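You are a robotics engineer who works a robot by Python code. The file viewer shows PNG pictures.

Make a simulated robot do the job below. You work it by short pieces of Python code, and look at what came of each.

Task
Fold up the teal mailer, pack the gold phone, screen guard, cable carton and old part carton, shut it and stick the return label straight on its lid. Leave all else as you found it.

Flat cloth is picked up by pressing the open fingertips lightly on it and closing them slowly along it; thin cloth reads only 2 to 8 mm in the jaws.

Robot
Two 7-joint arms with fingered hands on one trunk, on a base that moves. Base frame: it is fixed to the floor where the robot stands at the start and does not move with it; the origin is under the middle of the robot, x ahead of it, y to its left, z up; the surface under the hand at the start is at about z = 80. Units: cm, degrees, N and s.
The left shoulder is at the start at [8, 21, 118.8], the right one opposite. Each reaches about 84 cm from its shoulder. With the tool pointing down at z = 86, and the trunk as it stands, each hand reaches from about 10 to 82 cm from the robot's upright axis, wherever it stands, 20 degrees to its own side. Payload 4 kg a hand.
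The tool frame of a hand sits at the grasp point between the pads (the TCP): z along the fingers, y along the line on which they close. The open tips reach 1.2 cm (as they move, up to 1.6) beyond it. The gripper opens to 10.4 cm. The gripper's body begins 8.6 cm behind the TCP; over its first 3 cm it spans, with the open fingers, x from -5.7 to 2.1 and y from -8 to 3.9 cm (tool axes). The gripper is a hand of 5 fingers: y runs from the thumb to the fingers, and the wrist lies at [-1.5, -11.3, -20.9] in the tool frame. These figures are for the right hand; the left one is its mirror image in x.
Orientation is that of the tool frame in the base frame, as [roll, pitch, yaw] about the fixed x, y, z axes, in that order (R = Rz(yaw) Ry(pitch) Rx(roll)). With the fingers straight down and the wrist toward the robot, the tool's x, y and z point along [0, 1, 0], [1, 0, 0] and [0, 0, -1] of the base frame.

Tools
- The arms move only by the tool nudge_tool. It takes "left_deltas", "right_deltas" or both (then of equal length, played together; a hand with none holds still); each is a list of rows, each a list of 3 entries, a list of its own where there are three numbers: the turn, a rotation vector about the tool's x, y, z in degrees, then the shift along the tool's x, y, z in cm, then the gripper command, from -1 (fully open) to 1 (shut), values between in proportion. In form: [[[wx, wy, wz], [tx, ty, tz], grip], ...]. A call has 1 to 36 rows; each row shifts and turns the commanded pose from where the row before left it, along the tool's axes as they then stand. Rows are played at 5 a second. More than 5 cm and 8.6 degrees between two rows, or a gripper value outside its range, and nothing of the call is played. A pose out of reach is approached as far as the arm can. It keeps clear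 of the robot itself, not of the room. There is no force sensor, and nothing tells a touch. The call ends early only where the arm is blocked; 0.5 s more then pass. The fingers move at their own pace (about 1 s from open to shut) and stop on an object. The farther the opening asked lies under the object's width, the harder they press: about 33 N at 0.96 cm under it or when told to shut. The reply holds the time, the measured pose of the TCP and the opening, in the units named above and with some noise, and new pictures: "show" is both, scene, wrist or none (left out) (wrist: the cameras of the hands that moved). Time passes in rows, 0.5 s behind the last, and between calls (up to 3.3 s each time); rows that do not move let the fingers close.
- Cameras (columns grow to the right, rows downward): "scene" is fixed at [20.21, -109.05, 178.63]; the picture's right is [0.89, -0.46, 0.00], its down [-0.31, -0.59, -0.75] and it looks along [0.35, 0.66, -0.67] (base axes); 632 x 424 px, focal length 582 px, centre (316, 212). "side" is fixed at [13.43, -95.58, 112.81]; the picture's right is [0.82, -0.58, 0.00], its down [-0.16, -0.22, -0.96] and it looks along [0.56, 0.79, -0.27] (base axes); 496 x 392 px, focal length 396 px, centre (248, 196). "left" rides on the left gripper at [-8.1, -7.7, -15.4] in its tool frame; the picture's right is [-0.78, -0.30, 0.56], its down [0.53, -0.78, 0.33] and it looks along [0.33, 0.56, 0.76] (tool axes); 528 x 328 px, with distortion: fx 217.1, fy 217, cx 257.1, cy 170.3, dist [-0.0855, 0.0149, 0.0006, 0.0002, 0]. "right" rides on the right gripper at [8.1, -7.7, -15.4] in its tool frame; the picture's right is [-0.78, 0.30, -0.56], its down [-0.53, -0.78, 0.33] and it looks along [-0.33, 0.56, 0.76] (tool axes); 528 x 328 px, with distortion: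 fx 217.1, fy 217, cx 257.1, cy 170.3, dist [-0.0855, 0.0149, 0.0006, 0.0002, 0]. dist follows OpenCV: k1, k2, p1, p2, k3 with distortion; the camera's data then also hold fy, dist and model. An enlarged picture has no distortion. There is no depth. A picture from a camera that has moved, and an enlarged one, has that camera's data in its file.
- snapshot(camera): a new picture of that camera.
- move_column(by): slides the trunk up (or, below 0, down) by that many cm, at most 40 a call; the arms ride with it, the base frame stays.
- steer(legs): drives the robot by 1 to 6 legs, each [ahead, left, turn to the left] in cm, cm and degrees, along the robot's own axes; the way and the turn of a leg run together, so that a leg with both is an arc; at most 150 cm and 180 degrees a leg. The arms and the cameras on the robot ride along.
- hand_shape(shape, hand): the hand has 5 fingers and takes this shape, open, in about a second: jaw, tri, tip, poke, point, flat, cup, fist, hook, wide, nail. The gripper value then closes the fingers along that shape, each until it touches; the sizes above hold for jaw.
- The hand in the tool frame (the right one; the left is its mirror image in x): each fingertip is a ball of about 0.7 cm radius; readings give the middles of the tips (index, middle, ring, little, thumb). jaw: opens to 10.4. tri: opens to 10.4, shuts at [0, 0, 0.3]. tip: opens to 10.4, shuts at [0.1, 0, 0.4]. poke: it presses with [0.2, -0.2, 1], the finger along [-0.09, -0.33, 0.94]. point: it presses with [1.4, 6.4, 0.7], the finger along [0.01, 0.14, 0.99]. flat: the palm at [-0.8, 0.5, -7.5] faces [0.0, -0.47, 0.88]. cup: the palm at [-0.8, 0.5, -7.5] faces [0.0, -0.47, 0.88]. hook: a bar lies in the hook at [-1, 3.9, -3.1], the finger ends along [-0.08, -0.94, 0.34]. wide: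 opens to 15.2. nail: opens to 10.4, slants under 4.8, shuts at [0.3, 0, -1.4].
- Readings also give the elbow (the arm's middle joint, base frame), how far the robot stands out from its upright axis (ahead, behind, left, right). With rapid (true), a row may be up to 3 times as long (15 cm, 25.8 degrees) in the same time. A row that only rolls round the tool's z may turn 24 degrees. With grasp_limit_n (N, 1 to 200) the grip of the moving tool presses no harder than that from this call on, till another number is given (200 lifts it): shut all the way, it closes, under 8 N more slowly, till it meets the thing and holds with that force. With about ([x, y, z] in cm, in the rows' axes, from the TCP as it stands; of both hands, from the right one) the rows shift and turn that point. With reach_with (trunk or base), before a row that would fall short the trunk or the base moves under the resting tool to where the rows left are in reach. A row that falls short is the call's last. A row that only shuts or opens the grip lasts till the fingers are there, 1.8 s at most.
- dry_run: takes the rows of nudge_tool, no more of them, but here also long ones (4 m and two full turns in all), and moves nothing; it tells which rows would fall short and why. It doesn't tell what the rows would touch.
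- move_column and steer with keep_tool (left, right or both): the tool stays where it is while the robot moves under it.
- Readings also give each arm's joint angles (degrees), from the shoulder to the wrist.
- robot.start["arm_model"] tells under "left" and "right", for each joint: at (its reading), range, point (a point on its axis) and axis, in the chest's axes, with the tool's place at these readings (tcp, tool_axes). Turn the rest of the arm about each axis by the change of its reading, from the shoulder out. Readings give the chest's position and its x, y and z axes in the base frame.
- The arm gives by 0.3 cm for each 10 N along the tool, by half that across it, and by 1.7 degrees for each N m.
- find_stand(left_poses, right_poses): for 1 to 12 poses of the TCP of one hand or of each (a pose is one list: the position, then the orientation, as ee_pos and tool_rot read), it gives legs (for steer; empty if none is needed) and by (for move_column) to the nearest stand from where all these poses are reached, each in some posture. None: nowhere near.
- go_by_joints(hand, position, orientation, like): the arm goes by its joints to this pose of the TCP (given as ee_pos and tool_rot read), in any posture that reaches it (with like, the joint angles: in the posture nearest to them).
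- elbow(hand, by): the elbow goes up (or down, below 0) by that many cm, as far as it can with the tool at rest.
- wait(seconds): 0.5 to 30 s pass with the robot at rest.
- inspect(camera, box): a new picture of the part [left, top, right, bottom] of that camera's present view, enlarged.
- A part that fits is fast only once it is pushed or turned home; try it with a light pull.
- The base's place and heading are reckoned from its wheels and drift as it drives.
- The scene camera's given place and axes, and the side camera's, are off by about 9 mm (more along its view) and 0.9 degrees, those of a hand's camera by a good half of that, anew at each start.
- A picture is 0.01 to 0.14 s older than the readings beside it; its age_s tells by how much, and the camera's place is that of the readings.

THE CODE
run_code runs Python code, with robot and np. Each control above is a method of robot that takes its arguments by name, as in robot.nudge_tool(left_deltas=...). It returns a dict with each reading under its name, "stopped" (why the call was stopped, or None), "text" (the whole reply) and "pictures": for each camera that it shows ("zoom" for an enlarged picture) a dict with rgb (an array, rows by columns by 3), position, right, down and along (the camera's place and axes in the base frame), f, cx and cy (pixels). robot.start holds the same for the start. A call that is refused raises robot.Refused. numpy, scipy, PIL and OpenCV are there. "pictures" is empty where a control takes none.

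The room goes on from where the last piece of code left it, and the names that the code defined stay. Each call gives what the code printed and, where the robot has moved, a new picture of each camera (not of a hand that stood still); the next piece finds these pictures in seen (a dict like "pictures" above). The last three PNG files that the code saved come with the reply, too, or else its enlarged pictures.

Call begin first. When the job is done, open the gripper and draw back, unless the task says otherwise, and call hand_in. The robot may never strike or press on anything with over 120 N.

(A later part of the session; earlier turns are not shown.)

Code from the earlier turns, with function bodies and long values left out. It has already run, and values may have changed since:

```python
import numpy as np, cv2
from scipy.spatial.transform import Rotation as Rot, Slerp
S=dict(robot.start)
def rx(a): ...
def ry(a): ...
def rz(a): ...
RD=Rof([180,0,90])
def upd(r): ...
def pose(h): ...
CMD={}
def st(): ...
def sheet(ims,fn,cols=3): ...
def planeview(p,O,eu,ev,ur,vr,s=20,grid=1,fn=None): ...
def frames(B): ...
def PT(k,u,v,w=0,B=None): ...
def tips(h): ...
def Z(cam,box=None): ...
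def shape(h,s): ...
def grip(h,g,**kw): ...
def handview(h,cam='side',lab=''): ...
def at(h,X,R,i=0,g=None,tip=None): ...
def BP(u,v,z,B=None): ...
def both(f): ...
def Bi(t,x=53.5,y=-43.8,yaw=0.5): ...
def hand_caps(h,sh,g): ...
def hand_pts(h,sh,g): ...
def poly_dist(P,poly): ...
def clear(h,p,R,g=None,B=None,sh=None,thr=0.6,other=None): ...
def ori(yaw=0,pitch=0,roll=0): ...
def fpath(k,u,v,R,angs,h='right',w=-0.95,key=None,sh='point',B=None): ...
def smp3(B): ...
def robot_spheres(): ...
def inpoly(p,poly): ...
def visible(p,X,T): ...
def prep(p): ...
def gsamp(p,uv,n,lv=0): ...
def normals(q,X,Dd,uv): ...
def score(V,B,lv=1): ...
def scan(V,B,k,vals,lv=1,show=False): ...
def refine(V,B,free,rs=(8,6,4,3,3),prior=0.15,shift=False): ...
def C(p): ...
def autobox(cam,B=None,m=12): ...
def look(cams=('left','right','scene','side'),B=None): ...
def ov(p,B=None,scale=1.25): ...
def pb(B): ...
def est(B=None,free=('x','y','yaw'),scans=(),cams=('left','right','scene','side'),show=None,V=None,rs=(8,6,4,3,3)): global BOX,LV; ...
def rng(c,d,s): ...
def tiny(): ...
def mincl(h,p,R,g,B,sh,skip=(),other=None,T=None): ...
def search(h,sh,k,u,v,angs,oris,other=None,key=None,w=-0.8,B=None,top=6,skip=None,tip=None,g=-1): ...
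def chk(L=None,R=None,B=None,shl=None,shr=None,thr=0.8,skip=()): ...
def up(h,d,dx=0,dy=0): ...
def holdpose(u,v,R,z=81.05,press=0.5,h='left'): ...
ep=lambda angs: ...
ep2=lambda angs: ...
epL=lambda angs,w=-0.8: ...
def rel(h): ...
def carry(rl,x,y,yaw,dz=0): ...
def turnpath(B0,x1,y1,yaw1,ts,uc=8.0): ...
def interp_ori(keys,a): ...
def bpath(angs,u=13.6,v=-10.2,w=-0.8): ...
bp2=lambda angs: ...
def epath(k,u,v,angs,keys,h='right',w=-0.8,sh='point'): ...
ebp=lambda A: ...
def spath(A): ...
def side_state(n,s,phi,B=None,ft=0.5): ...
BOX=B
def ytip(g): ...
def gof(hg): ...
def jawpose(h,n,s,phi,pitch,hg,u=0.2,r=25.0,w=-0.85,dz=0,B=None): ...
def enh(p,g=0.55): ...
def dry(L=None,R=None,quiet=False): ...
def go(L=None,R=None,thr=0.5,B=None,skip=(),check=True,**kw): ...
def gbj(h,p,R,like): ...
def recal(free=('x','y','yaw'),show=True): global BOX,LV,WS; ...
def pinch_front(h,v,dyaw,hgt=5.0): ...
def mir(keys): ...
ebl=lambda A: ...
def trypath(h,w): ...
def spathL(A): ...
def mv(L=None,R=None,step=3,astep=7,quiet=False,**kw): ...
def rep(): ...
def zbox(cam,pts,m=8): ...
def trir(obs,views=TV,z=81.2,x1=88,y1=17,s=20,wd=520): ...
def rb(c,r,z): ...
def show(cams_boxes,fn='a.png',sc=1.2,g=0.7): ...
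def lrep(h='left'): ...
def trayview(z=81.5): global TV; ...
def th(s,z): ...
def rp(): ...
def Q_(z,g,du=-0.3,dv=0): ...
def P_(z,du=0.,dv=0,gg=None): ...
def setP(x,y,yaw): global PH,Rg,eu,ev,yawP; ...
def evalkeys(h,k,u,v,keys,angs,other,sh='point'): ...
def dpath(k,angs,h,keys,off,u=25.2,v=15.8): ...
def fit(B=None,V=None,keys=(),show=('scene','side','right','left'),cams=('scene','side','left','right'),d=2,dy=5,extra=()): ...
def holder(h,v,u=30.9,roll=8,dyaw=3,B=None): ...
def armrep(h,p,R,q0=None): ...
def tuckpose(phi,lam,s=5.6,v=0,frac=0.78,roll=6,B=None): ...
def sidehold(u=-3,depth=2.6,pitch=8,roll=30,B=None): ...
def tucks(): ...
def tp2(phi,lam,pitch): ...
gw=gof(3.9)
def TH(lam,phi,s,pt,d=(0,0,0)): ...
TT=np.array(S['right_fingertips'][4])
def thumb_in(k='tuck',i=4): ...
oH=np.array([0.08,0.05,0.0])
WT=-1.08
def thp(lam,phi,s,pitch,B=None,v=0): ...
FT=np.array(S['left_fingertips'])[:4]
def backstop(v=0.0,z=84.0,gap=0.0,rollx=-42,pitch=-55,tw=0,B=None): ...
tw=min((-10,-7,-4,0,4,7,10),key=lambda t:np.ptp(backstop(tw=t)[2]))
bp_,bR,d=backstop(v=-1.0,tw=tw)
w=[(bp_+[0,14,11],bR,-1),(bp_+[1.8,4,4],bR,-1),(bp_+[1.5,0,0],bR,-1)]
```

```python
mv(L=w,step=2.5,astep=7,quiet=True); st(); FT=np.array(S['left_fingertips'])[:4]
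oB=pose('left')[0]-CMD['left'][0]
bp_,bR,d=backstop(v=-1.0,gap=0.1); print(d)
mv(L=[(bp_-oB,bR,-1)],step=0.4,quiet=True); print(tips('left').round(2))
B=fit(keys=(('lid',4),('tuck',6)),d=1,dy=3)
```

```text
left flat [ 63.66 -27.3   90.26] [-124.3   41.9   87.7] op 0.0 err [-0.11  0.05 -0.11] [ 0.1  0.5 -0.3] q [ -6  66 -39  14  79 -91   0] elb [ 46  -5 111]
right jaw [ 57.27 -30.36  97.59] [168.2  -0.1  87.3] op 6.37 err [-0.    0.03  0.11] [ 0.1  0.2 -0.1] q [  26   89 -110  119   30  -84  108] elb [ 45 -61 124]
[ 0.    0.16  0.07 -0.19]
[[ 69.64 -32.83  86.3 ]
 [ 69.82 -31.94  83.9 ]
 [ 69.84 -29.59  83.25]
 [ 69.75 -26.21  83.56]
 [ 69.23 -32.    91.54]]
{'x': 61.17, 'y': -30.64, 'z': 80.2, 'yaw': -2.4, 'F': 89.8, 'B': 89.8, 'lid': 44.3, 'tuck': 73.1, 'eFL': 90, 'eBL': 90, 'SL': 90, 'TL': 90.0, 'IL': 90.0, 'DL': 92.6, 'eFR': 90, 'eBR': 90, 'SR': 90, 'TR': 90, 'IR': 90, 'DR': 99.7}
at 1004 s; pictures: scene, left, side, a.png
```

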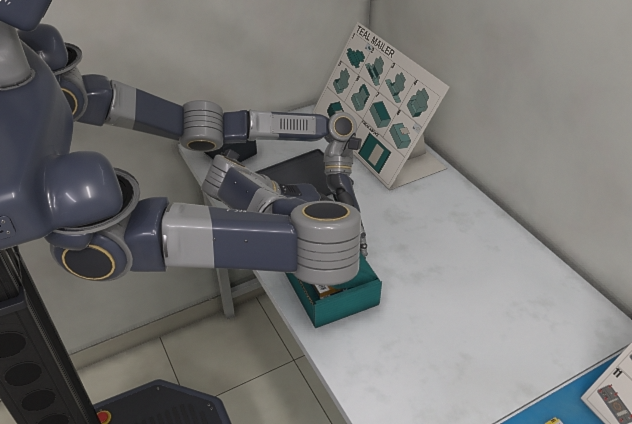

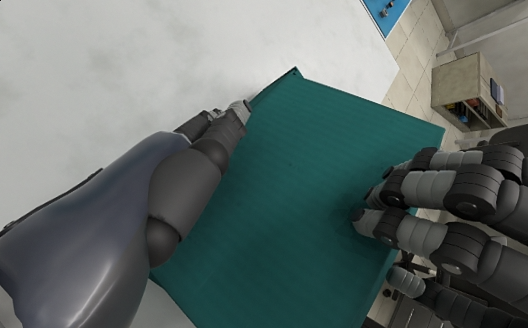

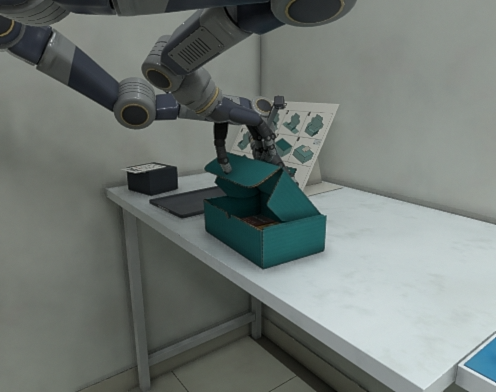

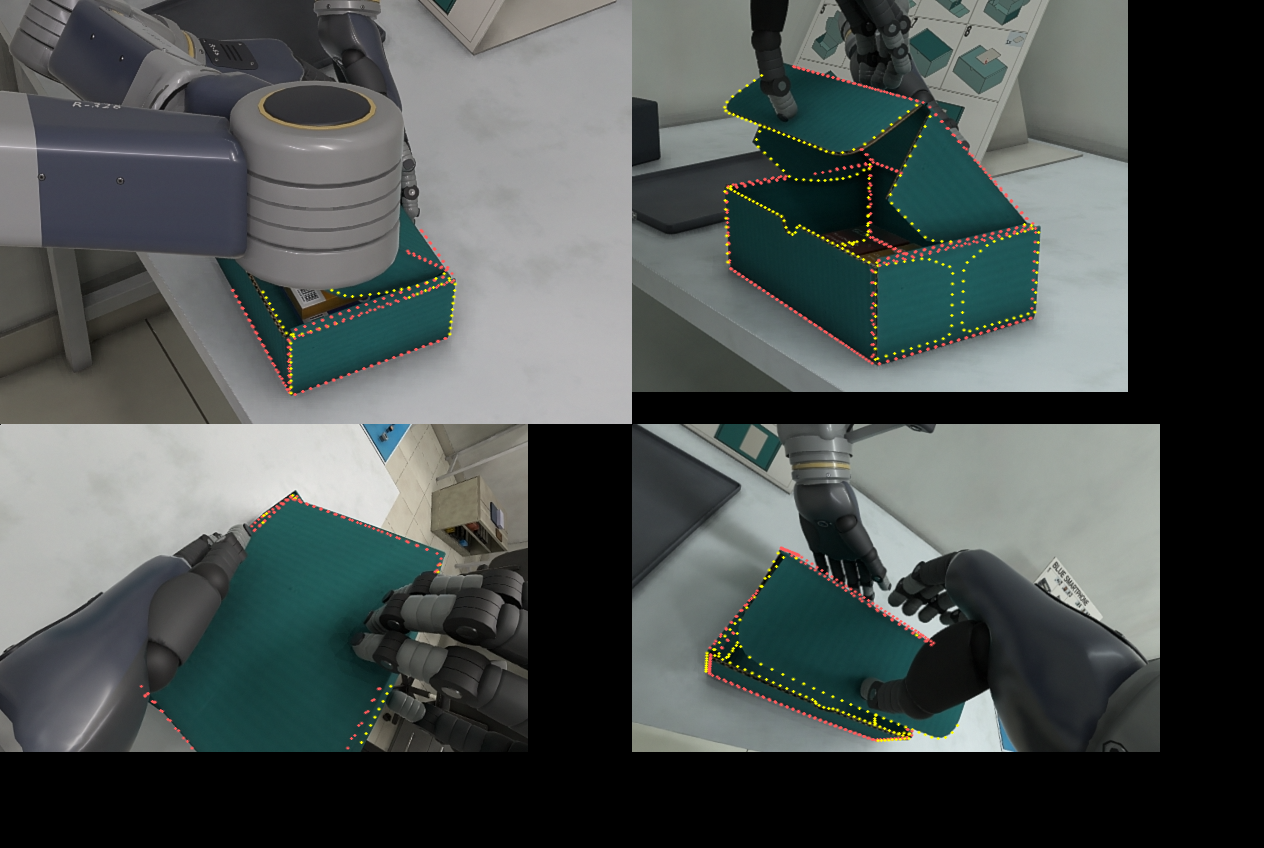

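```python
from scipy.optimize import brentq
TF=np.array([0,3.85,0.42]); TT=np.array([0,-3.9,0.25])
def wedge(lam,phi,s,wt=-0.95,wf=-0.9,B=None,dt=0):
    Bt=dict(B or BOX,lid=lam,tuck=phi); X=PT('tuck',30+s,0,wt+dt,Bt); Mi=np.linalg.inv(frames(Bt)['lid'])
    def f(pt):
        R=ori(Bt['yaw'],pt,0); return (Mi@np.r_[X+R@(TF-TT),1])[2]-wf
    pt=brentq(f,-30,65); R=ori(Bt['yaw'],pt,0)
    b=30-(Mi@np.r_[X+R@(TF-TT),1])[0]
    return (X-R@TT-oH,R,gw),round(pt,1),round(b,1)
for a in ((47,73,5.3),(52,75,5.1),(56,80,4.9),(56.5,88,4.8),(57,96,4.7),(57,103,4.7),(62,103,4.7),(67,102,4.7)):
    x=wedge(*a); print(a,x[0][0].round(1),x[1:],PT('tuck',37.05,0,-0.15,dict(BOX,lid=a[0],tuck=a[1])).round(2))
print('wall top inner',PT('F',-15.2,0,0.15).round(2))
go(R=[wedge(*a)[0] for a in ((47,73,5.3),(52,75,5.1),(56,80,4.9),(56.5,88,4.8))],step=0.4,astep=2,check=False)
B=fit(dict(BOX,lid=56,tuck=85),keys=(('lid',6),('tuck',10)),d=1,dy=3); print(thumb_in(),thumb_in('lid',0),thumb_in('lid',1),S['right_fingertips'])
```

```text
(47, 73, 5.3) [ 56.8 -30.5  96.5] (4.5, np.float64(3.0)) [ 51.94 -30.24  94.37]
(52, 75, 5.1) [ 56.4 -30.5  95.3] (8.3, np.float64(3.3)) [ 51.56 -30.23  92.69]
(56, 80, 4.9) [ 56.3 -30.5  94.2] (12.1, np.float64(3.8)) [ 51.66 -30.23  91.03]
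(56.5, 88, 4.8) [ 56.7 -30.5  93.7] (13.7, np.float64(4.3)) [ 52.37 -30.26  90.24]
(57, 96, 4.7) [ 57.2 -30.5  93.2] (14.3, np.float64(5.0)) [ 53.16 -30.29  89.58]
(57, 103, 4.7) [ 57.6 -30.5  92.9] (14.5, np.float64(5.5)) [ 53.93 -30.33  89.22]
(62, 103, 4.7) [ 57.2 -30.5  91.9] (19.5, np.float64(5.5)) [ 53.86 -30.32  87.93]
(67, 102, 4.7) [ 56.8 -30.5  90.9] (24.5, np.float64(5.5)) [ 53.78 -30.32  86.66]
wall top inner [ 53.79 -30.32  87.7 ]
left flat [ 62.43 -27.31  90.35] [-124.5   41.8   87.5] op 0.0 err [-0.05  0.09 -0.14] [ 0.2  0.4 -0.4] q [ -2  62 -41  24  79 -92   5] elb [ 45  -3 109]
right jaw [ 56.73 -30.45  93.8 ] [166.6  -0.2  87.3] op 6.43 err [0.06 0.05 0.12] [ 0.2  0.3 -0.3] q [  25   84 -118  118   21  -84  114] elb [ 46 -60 122]
{'x': 61.6, 'y': -30.67, 'z': 80.2, 'yaw': -2.4, 'F': 89.8, 'B': 89.8, 'lid': 56.2, 'tuck': 81.5, 'eFL': 90, 'eBL': 90, 'SL': 90, 'TL': 90.0, 'IL': 90.0, 'DL': 92.6, 'eFR': 90, 'eBR': 90, 'SR': 90, 'TR': 90, 'IR': 90, 'DR': 99.7}
[35.26  0.07 -0.89] [26.1   0.63 -0.69] [26.09 -1.11 -0.77] [[0.63, 3.86, 0.43], [-1.09, 3.94, 0.38], [-2.8, 3.9, 0.0], [-4.33, 4.2, -1.25], [0.02, -4.03, 0.25]]
at 1007 s; pictures: scene, right, side, a.png
```

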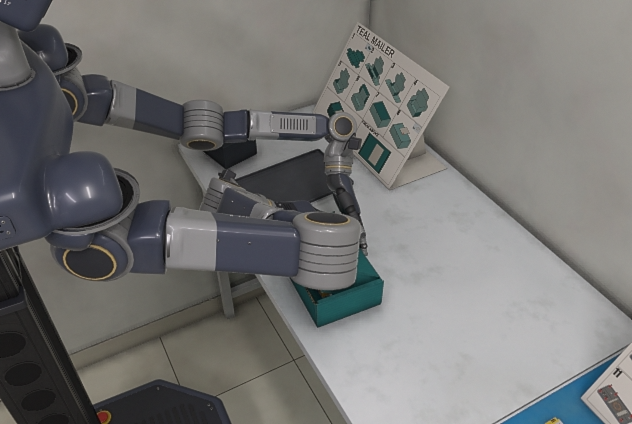

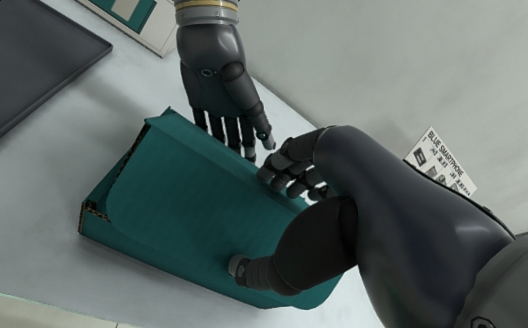

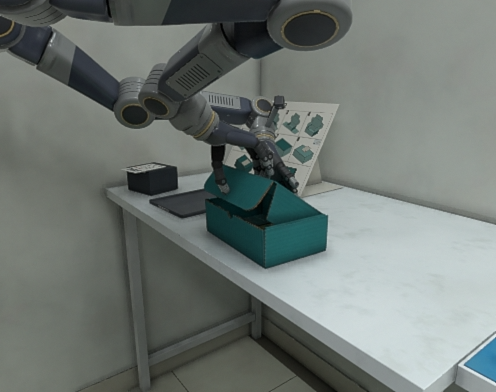

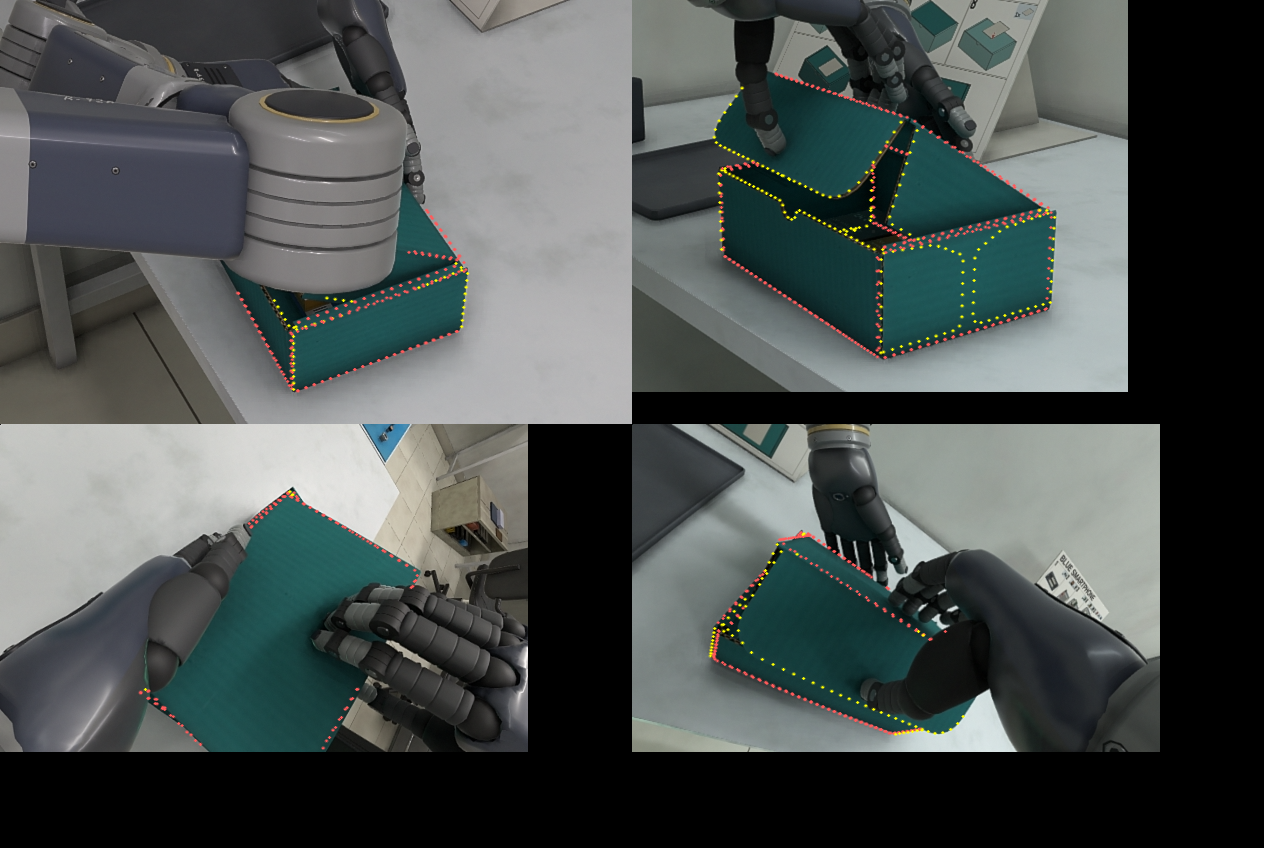

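```python
TT=np.array([0,-4.03,0.25]); oH=np.array([0.05,0.05,0.1])
go(R=[wedge(*a,wt=-0.88,wf=-0.75)[0] for a in ((56.5,88,5.2),(57,94,5.15),(57.5,100,5.1))],step=0.3,astep=2,check=False)
B=fit(dict(BOX,lid=57,tuck=96),keys=(('lid',6),('tuck',10)),d=1,dy=3); print(thumb_in(),thumb_in('lid',0),thumb_in('lid',1),S['right_fingertips'],S['left_fingertips'])
def gapr(): 
    t=PT('tuck',37.05,0,-0.15); w_=PT('F',-15.2,0,0.15); print('tip - wall inner top (u,z):',round((t-w_)@(rz(BOX['yaw'])@[1,0,0]),2),round(t[2]-w_[2],2))
gapr()
```

```text
left flat [ 62.45 -27.31  90.35] [-124.6   41.8   87.4] op 0.0 err [-0.03  0.09 -0.14] [ 0.2  0.3 -0.4] q [ -2  62 -41  24  79 -91   5] elb [ 45  -3 109]
right jaw [ 57.76 -30.52  92.6 ] [163.9  -0.3  87.6] op 6.47 err [-0.08  0.05  0.03] [ 0.3  0.3 -0. ] q [  24   82 -120  115   16  -84  115] elb [ 45 -59 121]
{'x': 61.76, 'y': -30.72, 'z': 80.2, 'yaw': -2.1, 'F': 89.8, 'B': 89.8, 'lid': 57.9, 'tuck': 98.0, 'eFL': 90, 'eBL': 90, 'SL': 90, 'TL': 90.0, 'IL': 90.0, 'DL': 92.6, 'eFR': 90, 'eBR': 90, 'SR': 90, 'TR': 90, 'IR': 90, 'DR': 99.7}
[35.19  0.1  -0.97] [24.8   0.63 -0.63] [24.84 -1.11 -0.54] [[0.6, 3.89, 0.41], [-1.12, 3.81, 0.43], [-2.7, 3.53, -0.03], [-4.19, 3.72, -1.2], [0.02, -4.03, 0.25]] [[-1.17, 9.59, -2.51], [1.07, 10.63, -1.91], [3.25, 9.69, -2.46], [5.55, 7.62, -3.69], [-4.09, 5.65, -4.6]]
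tip - wall inner top (u,z): -0.44 1.53
at 1009 s; pictures: scene, right, side, a.png
```

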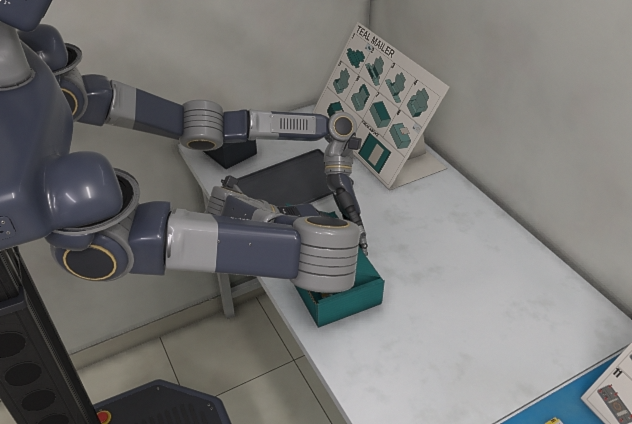

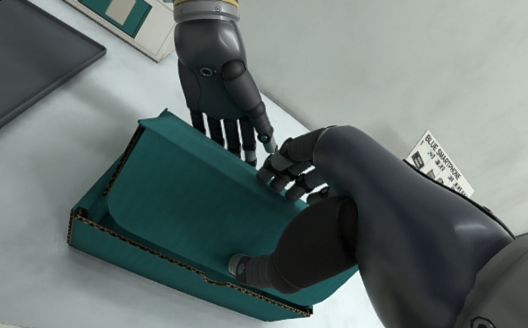

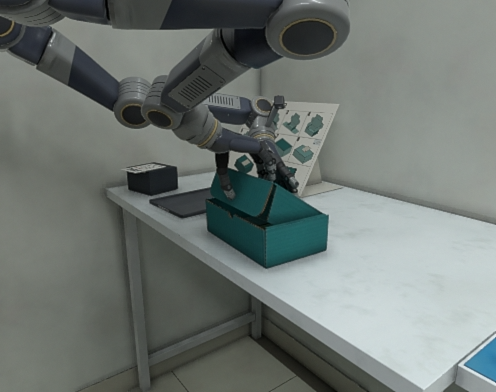

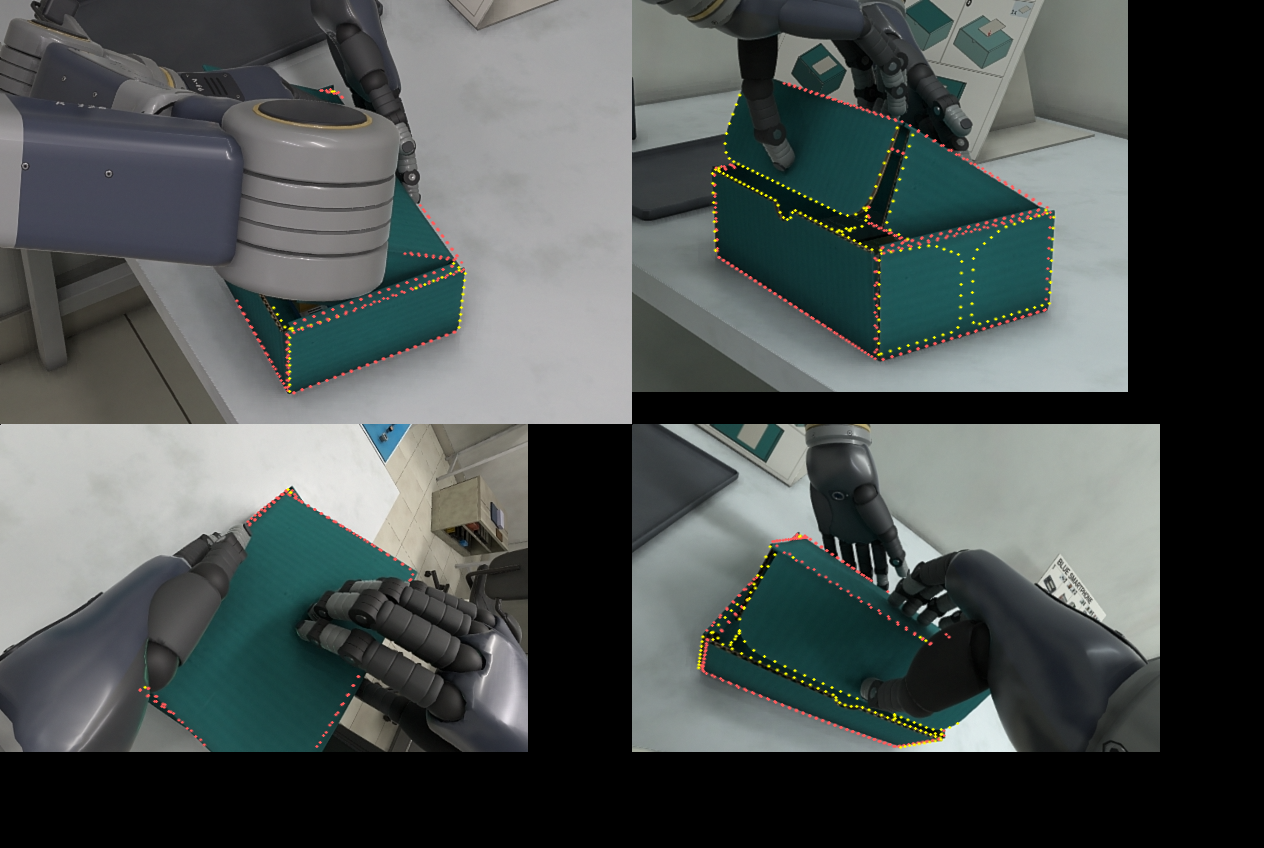

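```python
def relwedge(tg,cur=None):
    s=thumb_in()[0]-30; cur=cur or (BOX['lid'],BOX['tuck'])
    a=wedge(*cur,s,wt=-0.95,wf=-0.62)[0]; p0,R0=CMD['right']; out=[]
    for t in tg:
        b=wedge(*t,s,wt=-0.95,wf=-0.62)[0]; out.append((p0+b[0]-a[0],b[1]@a[1].T@R0,gw))
    return out
go(R=relwedge([(58.5,101),(60,103.3)]),step=0.25,astep=1.5,check=False,quiet=True)
B=fit(dict(BOX,lid=60,tuck=102.5),keys=(('lid',3),('tuck',4)),d=0.5,dy=2,show=None); gapr()
q=[PT('F',-15.2,-12,0)+[-1,0,-2],PT('F',-15.2,-5,0)+[3,0,4]]
q2=[PT('F',-15.2,12,0)+[-1,0,-2],PT('F',-15.2,1,0)+[3,0,4]]
sheet([enh(zbox('side',q),0.6),enh(zbox('right',q2),0.6),enh(zbox('scene',q),0.6)],'a.png',3)
```

```text
{'x': 61.75, 'y': -30.71, 'z': 80.2, 'yaw': -2.1, 'F': 89.8, 'B': 89.8, 'lid': 60.0, 'tuck': 102.5, 'eFL': 90, 'eBL': 90, 'SL': 90, 'TL': 90.0, 'IL': 90.0, 'DL': 92.6, 'eFR': 90, 'eBR': 90, 'SR': 90, 'TR': 90, 'IR': 90, 'DR': 99.7}
tip - wall inner top (u,z): 0.03 0.76
at 1010 s; pictures: scene, right, side, a.png
```

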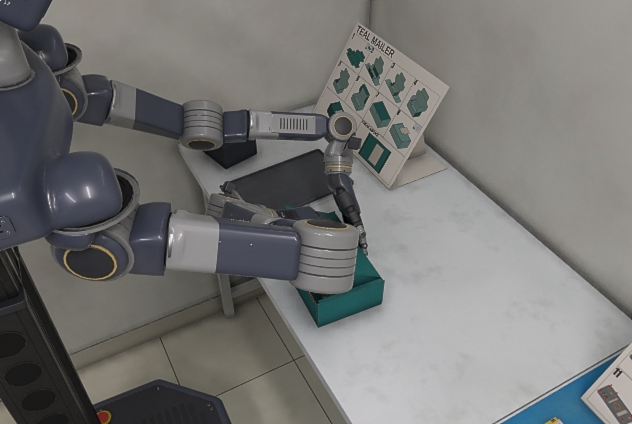

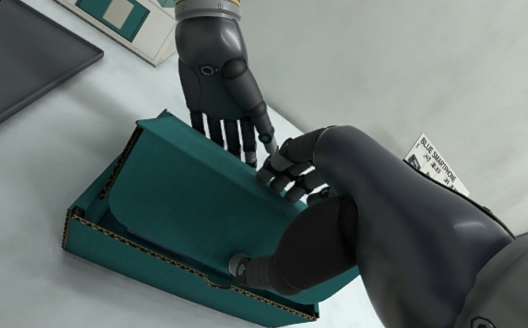

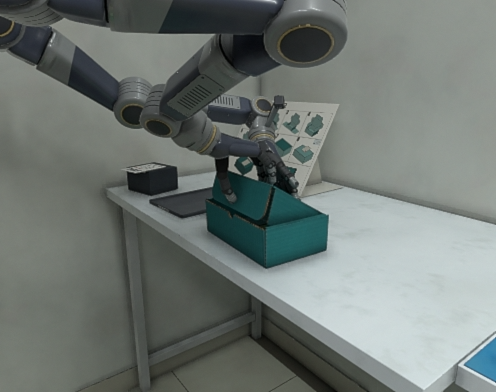

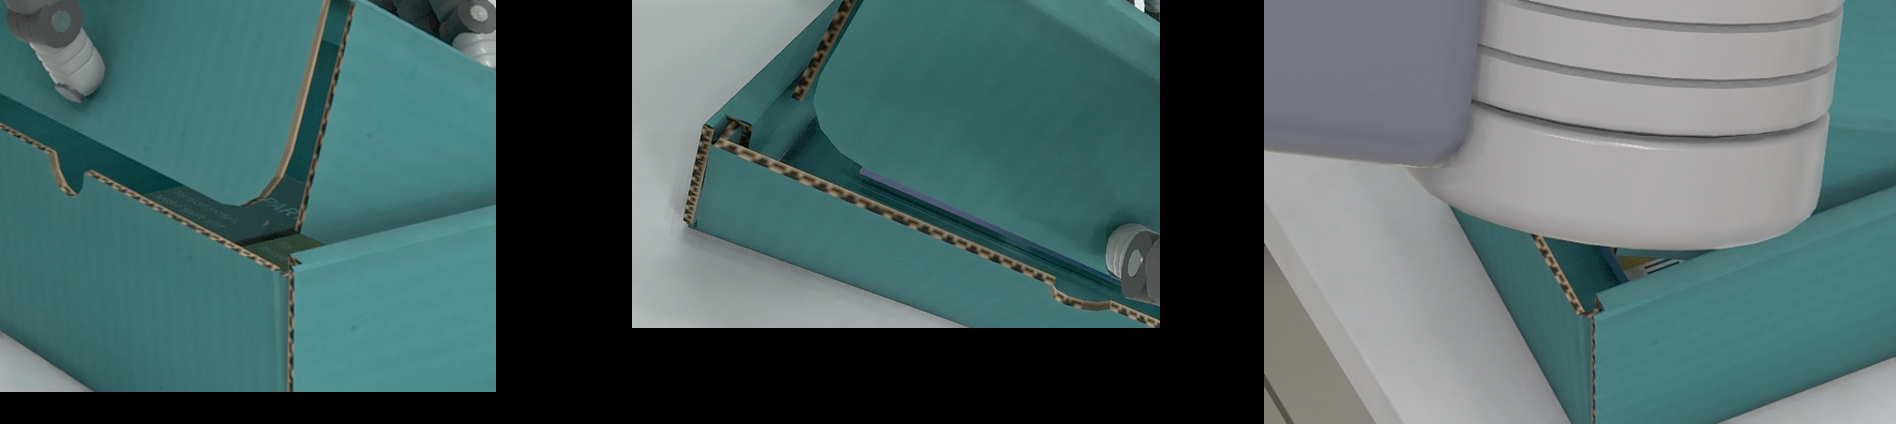

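```python
go(R=relwedge([(62.5,103.2)]),step=0.25,astep=1.5,check=False,quiet=True)
B=fit(dict(BOX,lid=62.5,tuck=103),keys=(('lid',3),('tuck',4)),d=0.5,dy=2,show=None); gapr(); print(pose('right')[0]-CMD['right'][0])
sheet([enh(zbox('side',q),0.6),enh(zbox('right',q2),0.6)],'a.png',2)
```

```text
{'x': 61.74, 'y': -30.68, 'z': 80.2, 'yaw': -2.1, 'F': 89.8, 'B': 89.8, 'lid': 62.5, 'tuck': 101.5, 'eFL': 90, 'eBL': 90, 'SL': 90, 'TL': 90.0, 'IL': 90.0, 'DL': 92.6, 'eFR': 90, 'eBR': 90, 'SR': 90, 'TR': 90, 'IR': 90, 'DR': 99.7}
tip - wall inner top (u,z): -0.11 0.16
[0.01 0.07 0.12]
at 1011 s; pictures: scene, right, side, a.png
```

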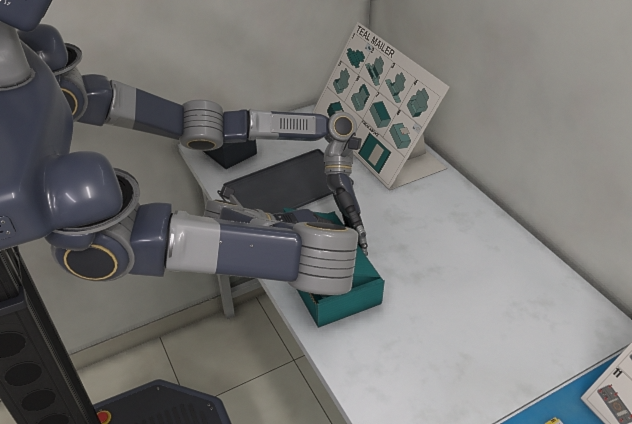

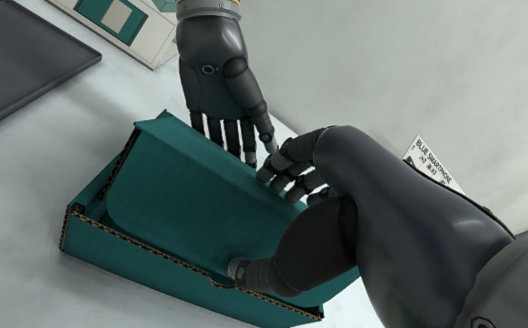

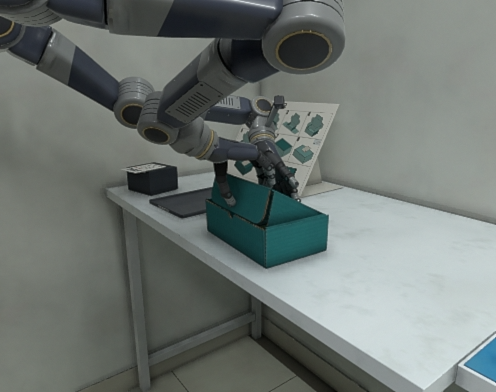

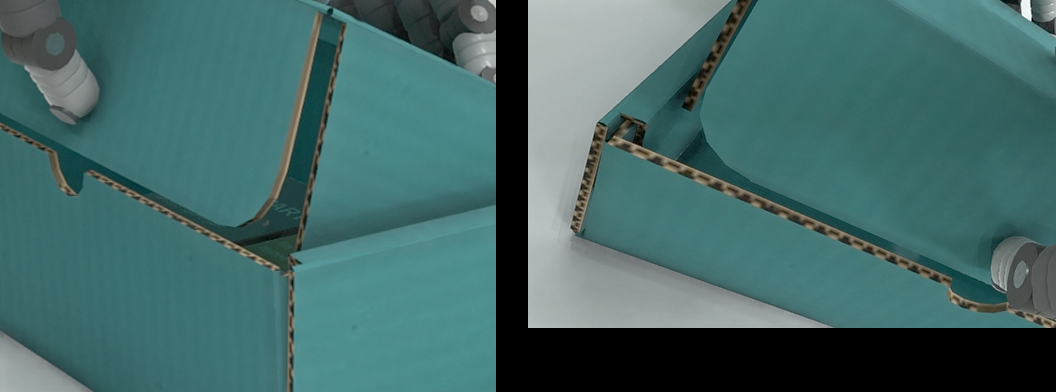

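```python
def wallviews(vr=(-8,8),zr=(-1.5,2.0),s=70):
    O=PT('F',-15.2,0,0.15); Rz=rz(BOX['yaw']); ims=[]
    for cam,v0,v1 in (('side',-8,-1.5),('right',1.5,8)):
        p=zbox(cam,[O+Rz@[0,v0,-1.5],O+Rz@[0,v1,2.0],O+Rz@[0,v0,2],O+Rz@[0,v1,-1.5]])
        c=C(p)['position'] if 'C' in globals() else p['position']; d=Rz.T@(O-c)
        print(cam,'tan elev',round(-d[2]/d[0],3))
        p2=dict(p,rgb=enh(p,0.55))
        ims.append(planeview(p2,O,[0,0,1],Rz@[0,1,0],zr,(v0,v1),s=s*1.6,grid=0.5))
    sheet(ims,'a.png',2)
wallviews()
```

```text
side tan elev 0.654
right tan elev 2.088
at 1011 s; pictures: a.png
```

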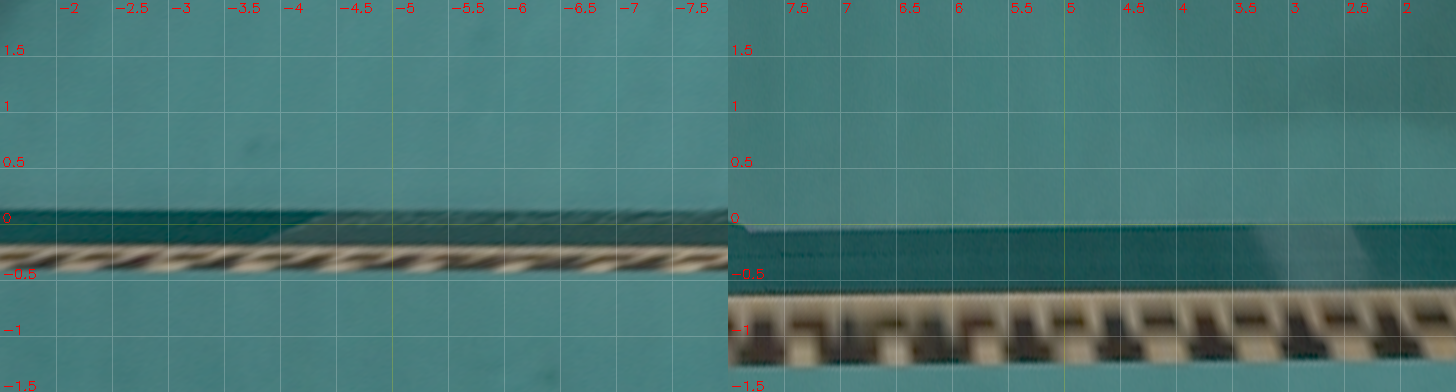

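```python
cur=(BOX['lid'],BOX['tuck'])
go(R=relwedge([(64.5,cur[1]),(67.5,cur[1]-0.3)]),step=0.25,astep=1.5,check=False,quiet=True); print(pose('right')[0]-CMD['right'][0])
B=fit(dict(BOX,lid=67,tuck=101),keys=(('lid',3),('tuck',4)),d=0.5,dy=2,show=None); gapr(); print(thumb_in(),thumb_in('lid',0),thumb_in('lid',1))
sheet([enh(zbox('side',q),0.6),enh(zbox('right',q2),0.6)],'a.png',2)
```

```text
[0.05 0.14 0.13]
{'x': 61.67, 'y': -30.74, 'z': 80.2, 'yaw': -1.8, 'F': 89.8, 'B': 89.8, 'lid': 65.8, 'tuck': 103.5, 'eFL': 90, 'eBL': 90, 'SL': 90, 'TL': 90.0, 'IL': 90.0, 'DL': 92.6, 'eFR': 90, 'eBR': 90, 'SR': 90, 'TR': 90, 'IR': 90, 'DR': 99.7}
tip - wall inner top (u,z): 0.15 -0.77
[35.68  0.08 -0.9 ] [24.22  0.73 -0.44] [24.22 -0.92 -0.4 ]
at 1013 s; pictures: scene, right, side, a.png
```

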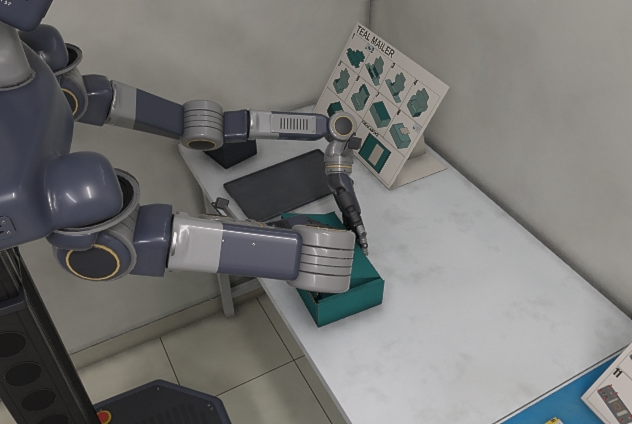

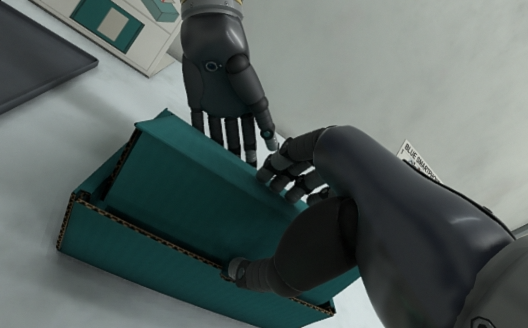

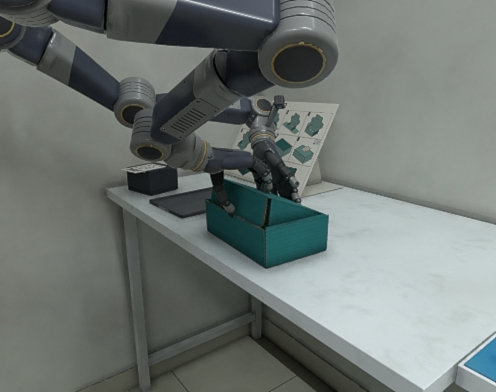

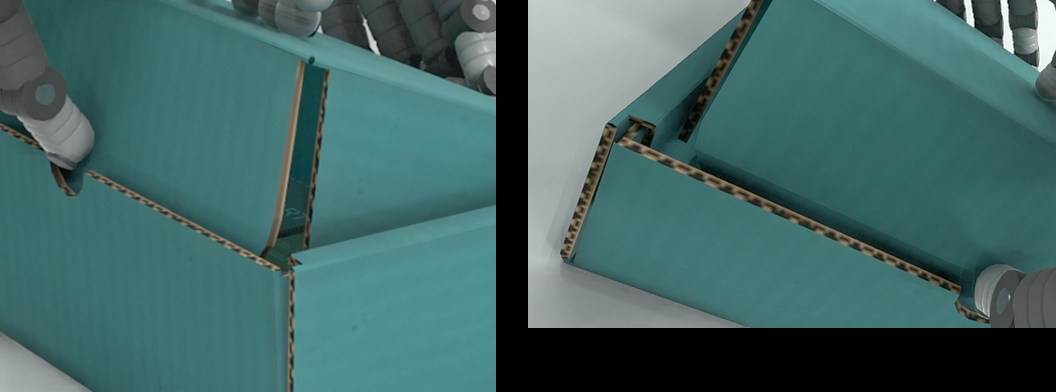

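```python
def phi_of(lam):
    d=np.radians(90-lam); return 90+(90-lam)-np.degrees(np.arcsin((15.0-14.6*np.cos(d))/6.96))
Fm=np.mean(np.array(S['right_fingertips'])[:2],0); print(Fm)
p0,R0=CMD['right']; X0=p0+R0@Fm; L0=np.linalg.inv(frames(BOX)['lid'])@np.r_[X0,1]; print(L0.round(2))
def press(lam,pt,du=0,dw=0):
    Bt=dict(BOX,lid=lam); R=ori(BOX['yaw'],pt,0)
    return (PT('lid',L0[0]+du,L0[1],L0[2]+dw,Bt)-R@Fm,R,gw)
seq=[(67,21,0.1),(68.5,17,0.3),(71,13,0.4),(76,8,0.5),(82,3,0.6),(88,-2,0.7),(91,-3,0.7)]
for a in seq:
    x=press(*a); print(a,clear('right',x[0],x[1],gw,dict(BOX,lid=a[0],tuck=phi_of(a[0])),'jaw',thr=0.6,other=CMD['left']+(-1,'flat')))
go(R=[press(*a) for a in seq[:4]],step=0.3,astep=2,check=False)
B=fit(dict(BOX,lid=75,tuck=phi_of(75)),keys=(('lid',5),('tuck',3)),d=0.5,dy=2,extra=('F',))
```

```text
[-0.25  3.76  0.4 ]
[24.22 -0.23 -0.29  1.  ]
(67, 21, 0.1) {'i2:lid': -0.6, 'm1:lid': 0.2, 'i1:lid': 0.2, 'm2:lid': -0.6, 'r1:lid': 0.5, 'r2:lid': -0.3, 't2:tuck': -0.1}
(68.5, 17, 0.3) {'i2:lid': -0.6, 'm1:lid': 0.3, 'i1:lid': 0.3, 'm2:lid': -0.6, 'r2:lid': -0.3, 't2:tuck': 0.5}
(71, 13, 0.4) {'i2:lid': -0.6, 'm1:lid': 0.4, 'i1:lid': 0.4, 'm2:lid': -0.6, 'r2:lid': -0.2}
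(76, 8, 0.5) {'i2:lid': -0.6, 'm1:lid': 0.5, 'i1:lid': 0.5, 'm2:lid': -0.6, 'r2:lid': -0.2}
(82, 3, 0.6) {'i2:lid': -0.6, 'm1:lid': 0.6, 'i1:lid': 0.6, 'm2:lid': -0.6, 'r2:lid': -0.2}
(88, -2, 0.7) {'i2:lid': -0.6, 'm1:lid': 0.6, 'i1:lid': 0.6, 'm2:lid': -0.6, 'r2:lid': -0.2}
(91, -3, 0.7) {'i2:lid': -0.6, 'm1:lid': 0.6, 'i1:lid': 0.6, 'm2:lid': -0.6, 'r2:lid': -0.2}
left flat [ 62.58 -27.32  90.41] [-124.4   41.8   87.7] op 0.0 err [ 0.1   0.08 -0.08] [ 0.2  0.4 -0.2] q [ -2  62 -41  24  79 -92   5] elb [ 44  -3 108]
right jaw [ 56.46 -30.42  90.28] [171.8  -0.3  87.8] op 6.29 err [0.08 0.13 0.13] [ 0.3 -0.2 -0.4] q [  25   82 -120  113   22  -78  112] elb [ 45 -60 121]
{'x': 61.62, 'y': -30.72, 'z': 80.2, 'yaw': -1.8, 'F': 89.8, 'B': 89.8, 'lid': 78.6, 'tuck': 98.9, 'eFL': 90, 'eBL': 90, 'SL': 90, 'TL': 90.0, 'IL': 90.0, 'DL': 92.6, 'eFR': 90, 'eBR': 90, 'SR': 90, 'TR': 90, 'IR': 90, 'DR': 99.7}
at 1015 s; pictures: scene, right, side, a.png
```

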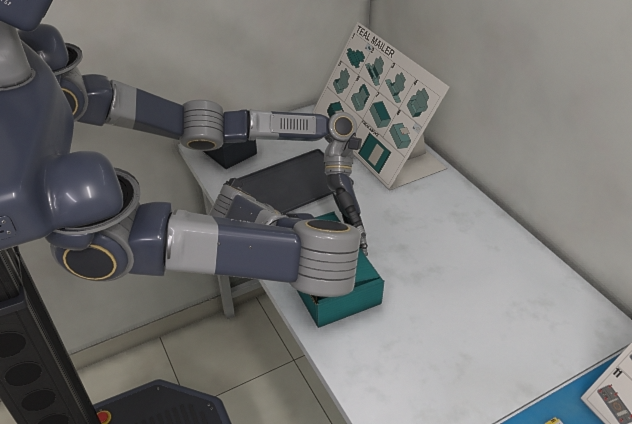

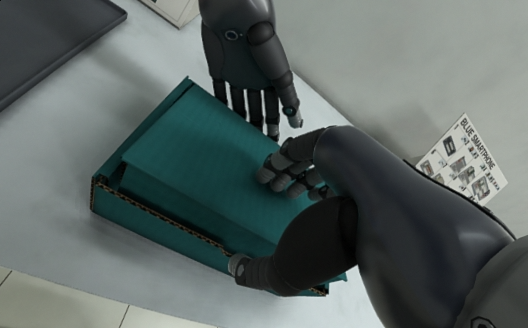

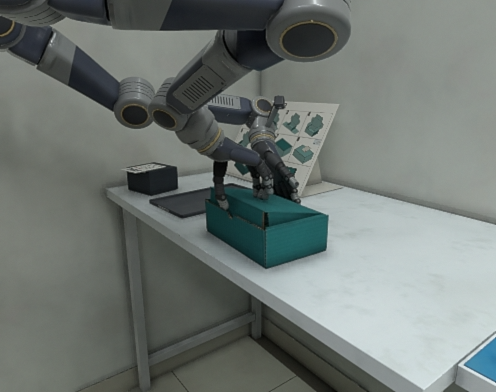

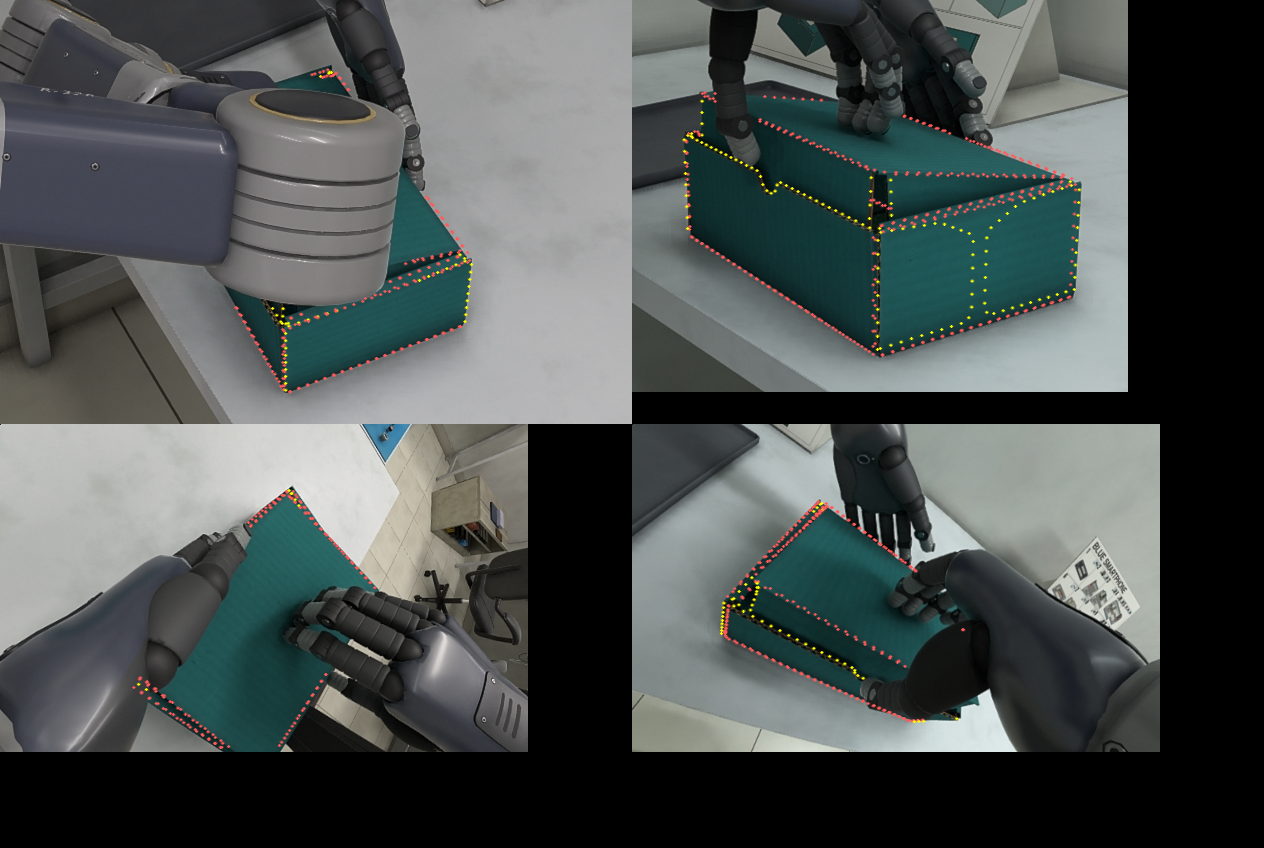

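```python
for a in ((82,3,0.6),(86,0,0.7),(88,-2,0.7),(89.5,-3,0.7),(91,-3,0.7),(92.5,-3,0.7)):
    mv(R=[press(*a)],step=0.3,astep=2,quiet=True)
    e=pose('right')[0]-CMD['right'][0]; print(a,e.round(2),tips('right')[:2,2].round(2),np.array(S['right_fingertips'])[:2].tolist())
    if e[2]>0.45: break
B=fit(dict(BOX,lid=91,tuck=88),keys=(('lid',4),),d=0.5,dy=2,extra=('F',))
```

```text
(82, 3, 0.6) [0.18 0.14 0.25] [89.62 89.59] [[0.64, 3.91, 0.39], [-1.12, 3.77, 0.41]]
(86, 0, 0.7) [0.11 0.16 0.11] [88.83 88.8 ] [[0.64, 3.91, 0.39], [-1.12, 3.96, 0.4]]
(88, -2, 0.7) [0.04 0.16 0.13] [88.51 88.49] [[0.64, 3.91, 0.39], [-1.12, 3.96, 0.4]]
(89.5, -3, 0.7) [0.03 0.11 0.22] [88.35 88.33] [[0.64, 3.91, 0.39], [-1.12, 3.96, 0.4]]
(91, -3, 0.7) [0.06 0.12 0.46] [88.35 88.34] [[0.64, 3.91, 0.39], [-1.14, 3.81, 0.4]]
{'x': 61.61, 'y': -30.74, 'z': 80.2, 'yaw': -1.6, 'F': 89.7, 'B': 89.8, 'lid': 91.8, 'tuck': 88, 'eFL': 90, 'eBL': 90, 'SL': 90, 'TL': 90.0, 'IL': 90.0, 'DL': 92.6, 'eFR': 90, 'eBR': 90, 'SR': 90, 'TR': 90, 'IR': 90, 'DR': 99.7}
at 1019 s; pictures: scene, right, side, a.png
```

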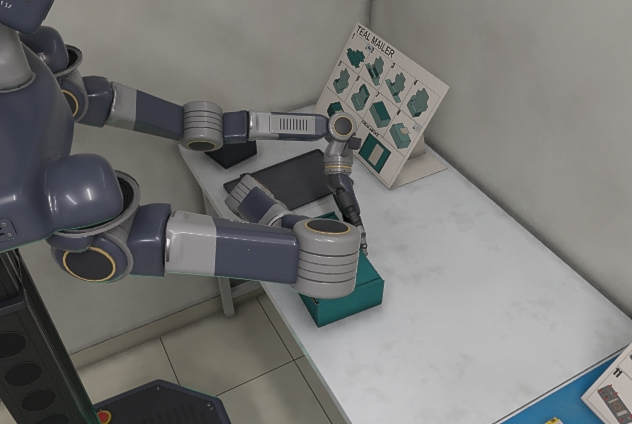

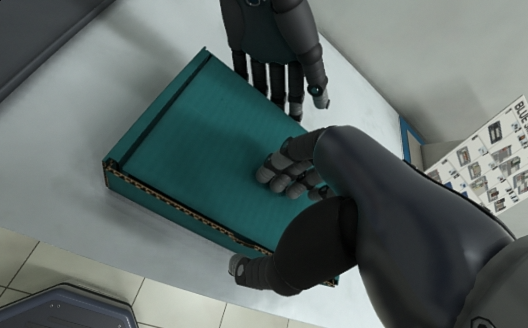

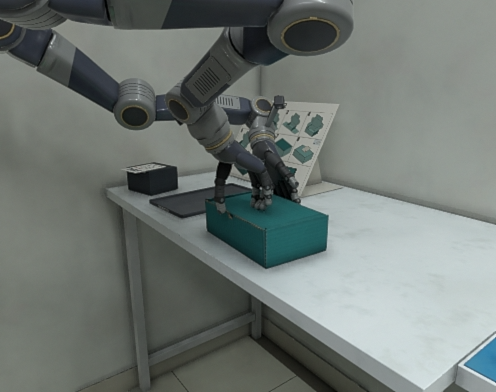

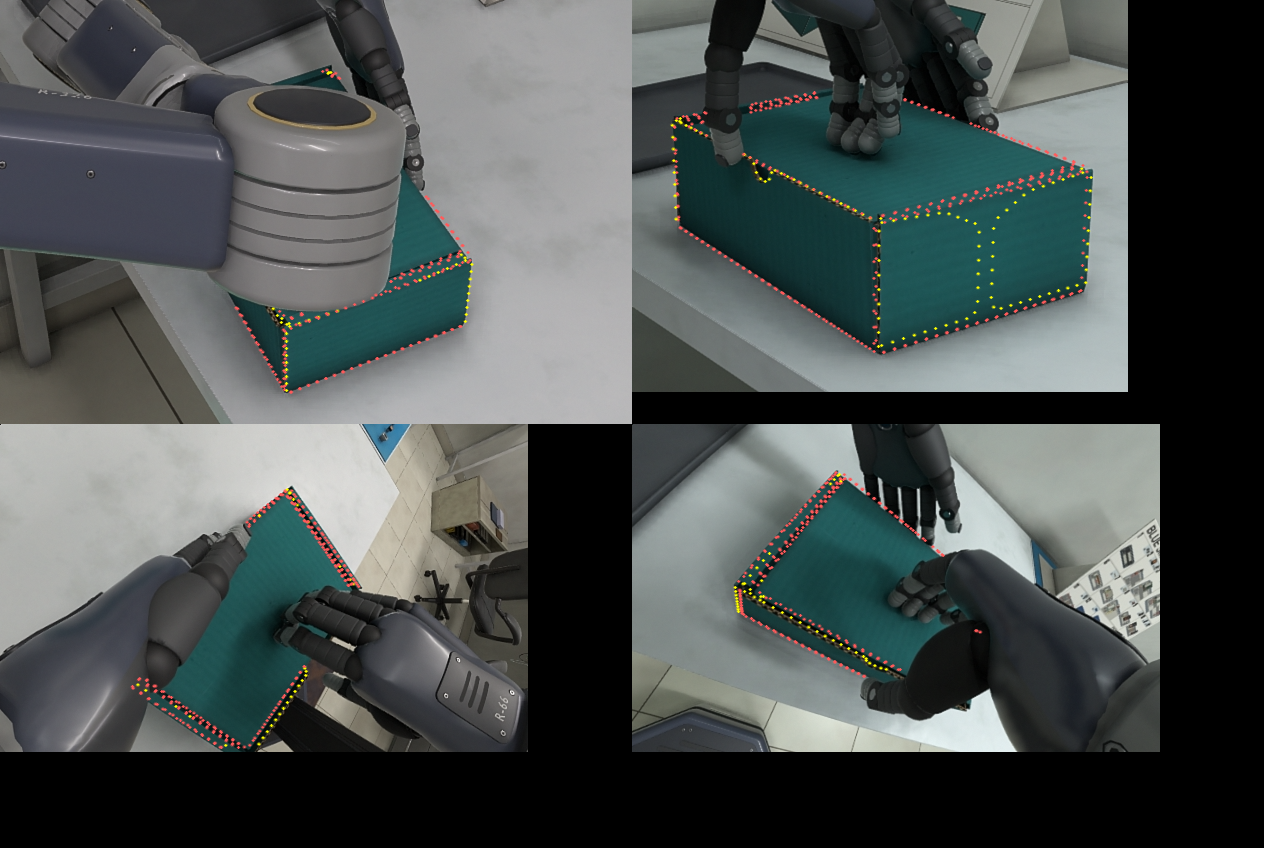

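```python
upd(robot.wait(seconds=1.0))
mv(R=[up('right',0.8),up('right',2.0)],step=0.2,quiet=True)
mv(R=[up('right',4)],step=1,quiet=True)
B=fit(dict(BOX,lid=90,tuck=88),keys=(('lid',8),),d=0.5,dy=2,extra=('F',),show=None)
qq=[BP(-9,-13,80),BP(9,13,80),BP(-9,13,90),BP(9,-13,90)]
sheet([enh(zbox('side',qq),0.7),enh(Z('right'),0.7),enh(Z('left'),0.7)],'a.png',3)
```

```text
{'x': 61.59, 'y': -30.77, 'z': 80.2, 'yaw': -1.6, 'F': 89.6, 'B': 89.8, 'lid': 93.7, 'tuck': 88, 'eFL': 90, 'eBL': 90, 'SL': 90, 'TL': 90.0, 'IL': 90.0, 'DL': 92.6, 'eFR': 90, 'eBR': 90, 'SR': 90, 'TR': 90, 'IR': 90, 'DR': 99.7}
at 1023 s; pictures: scene, right, side, a.png
```

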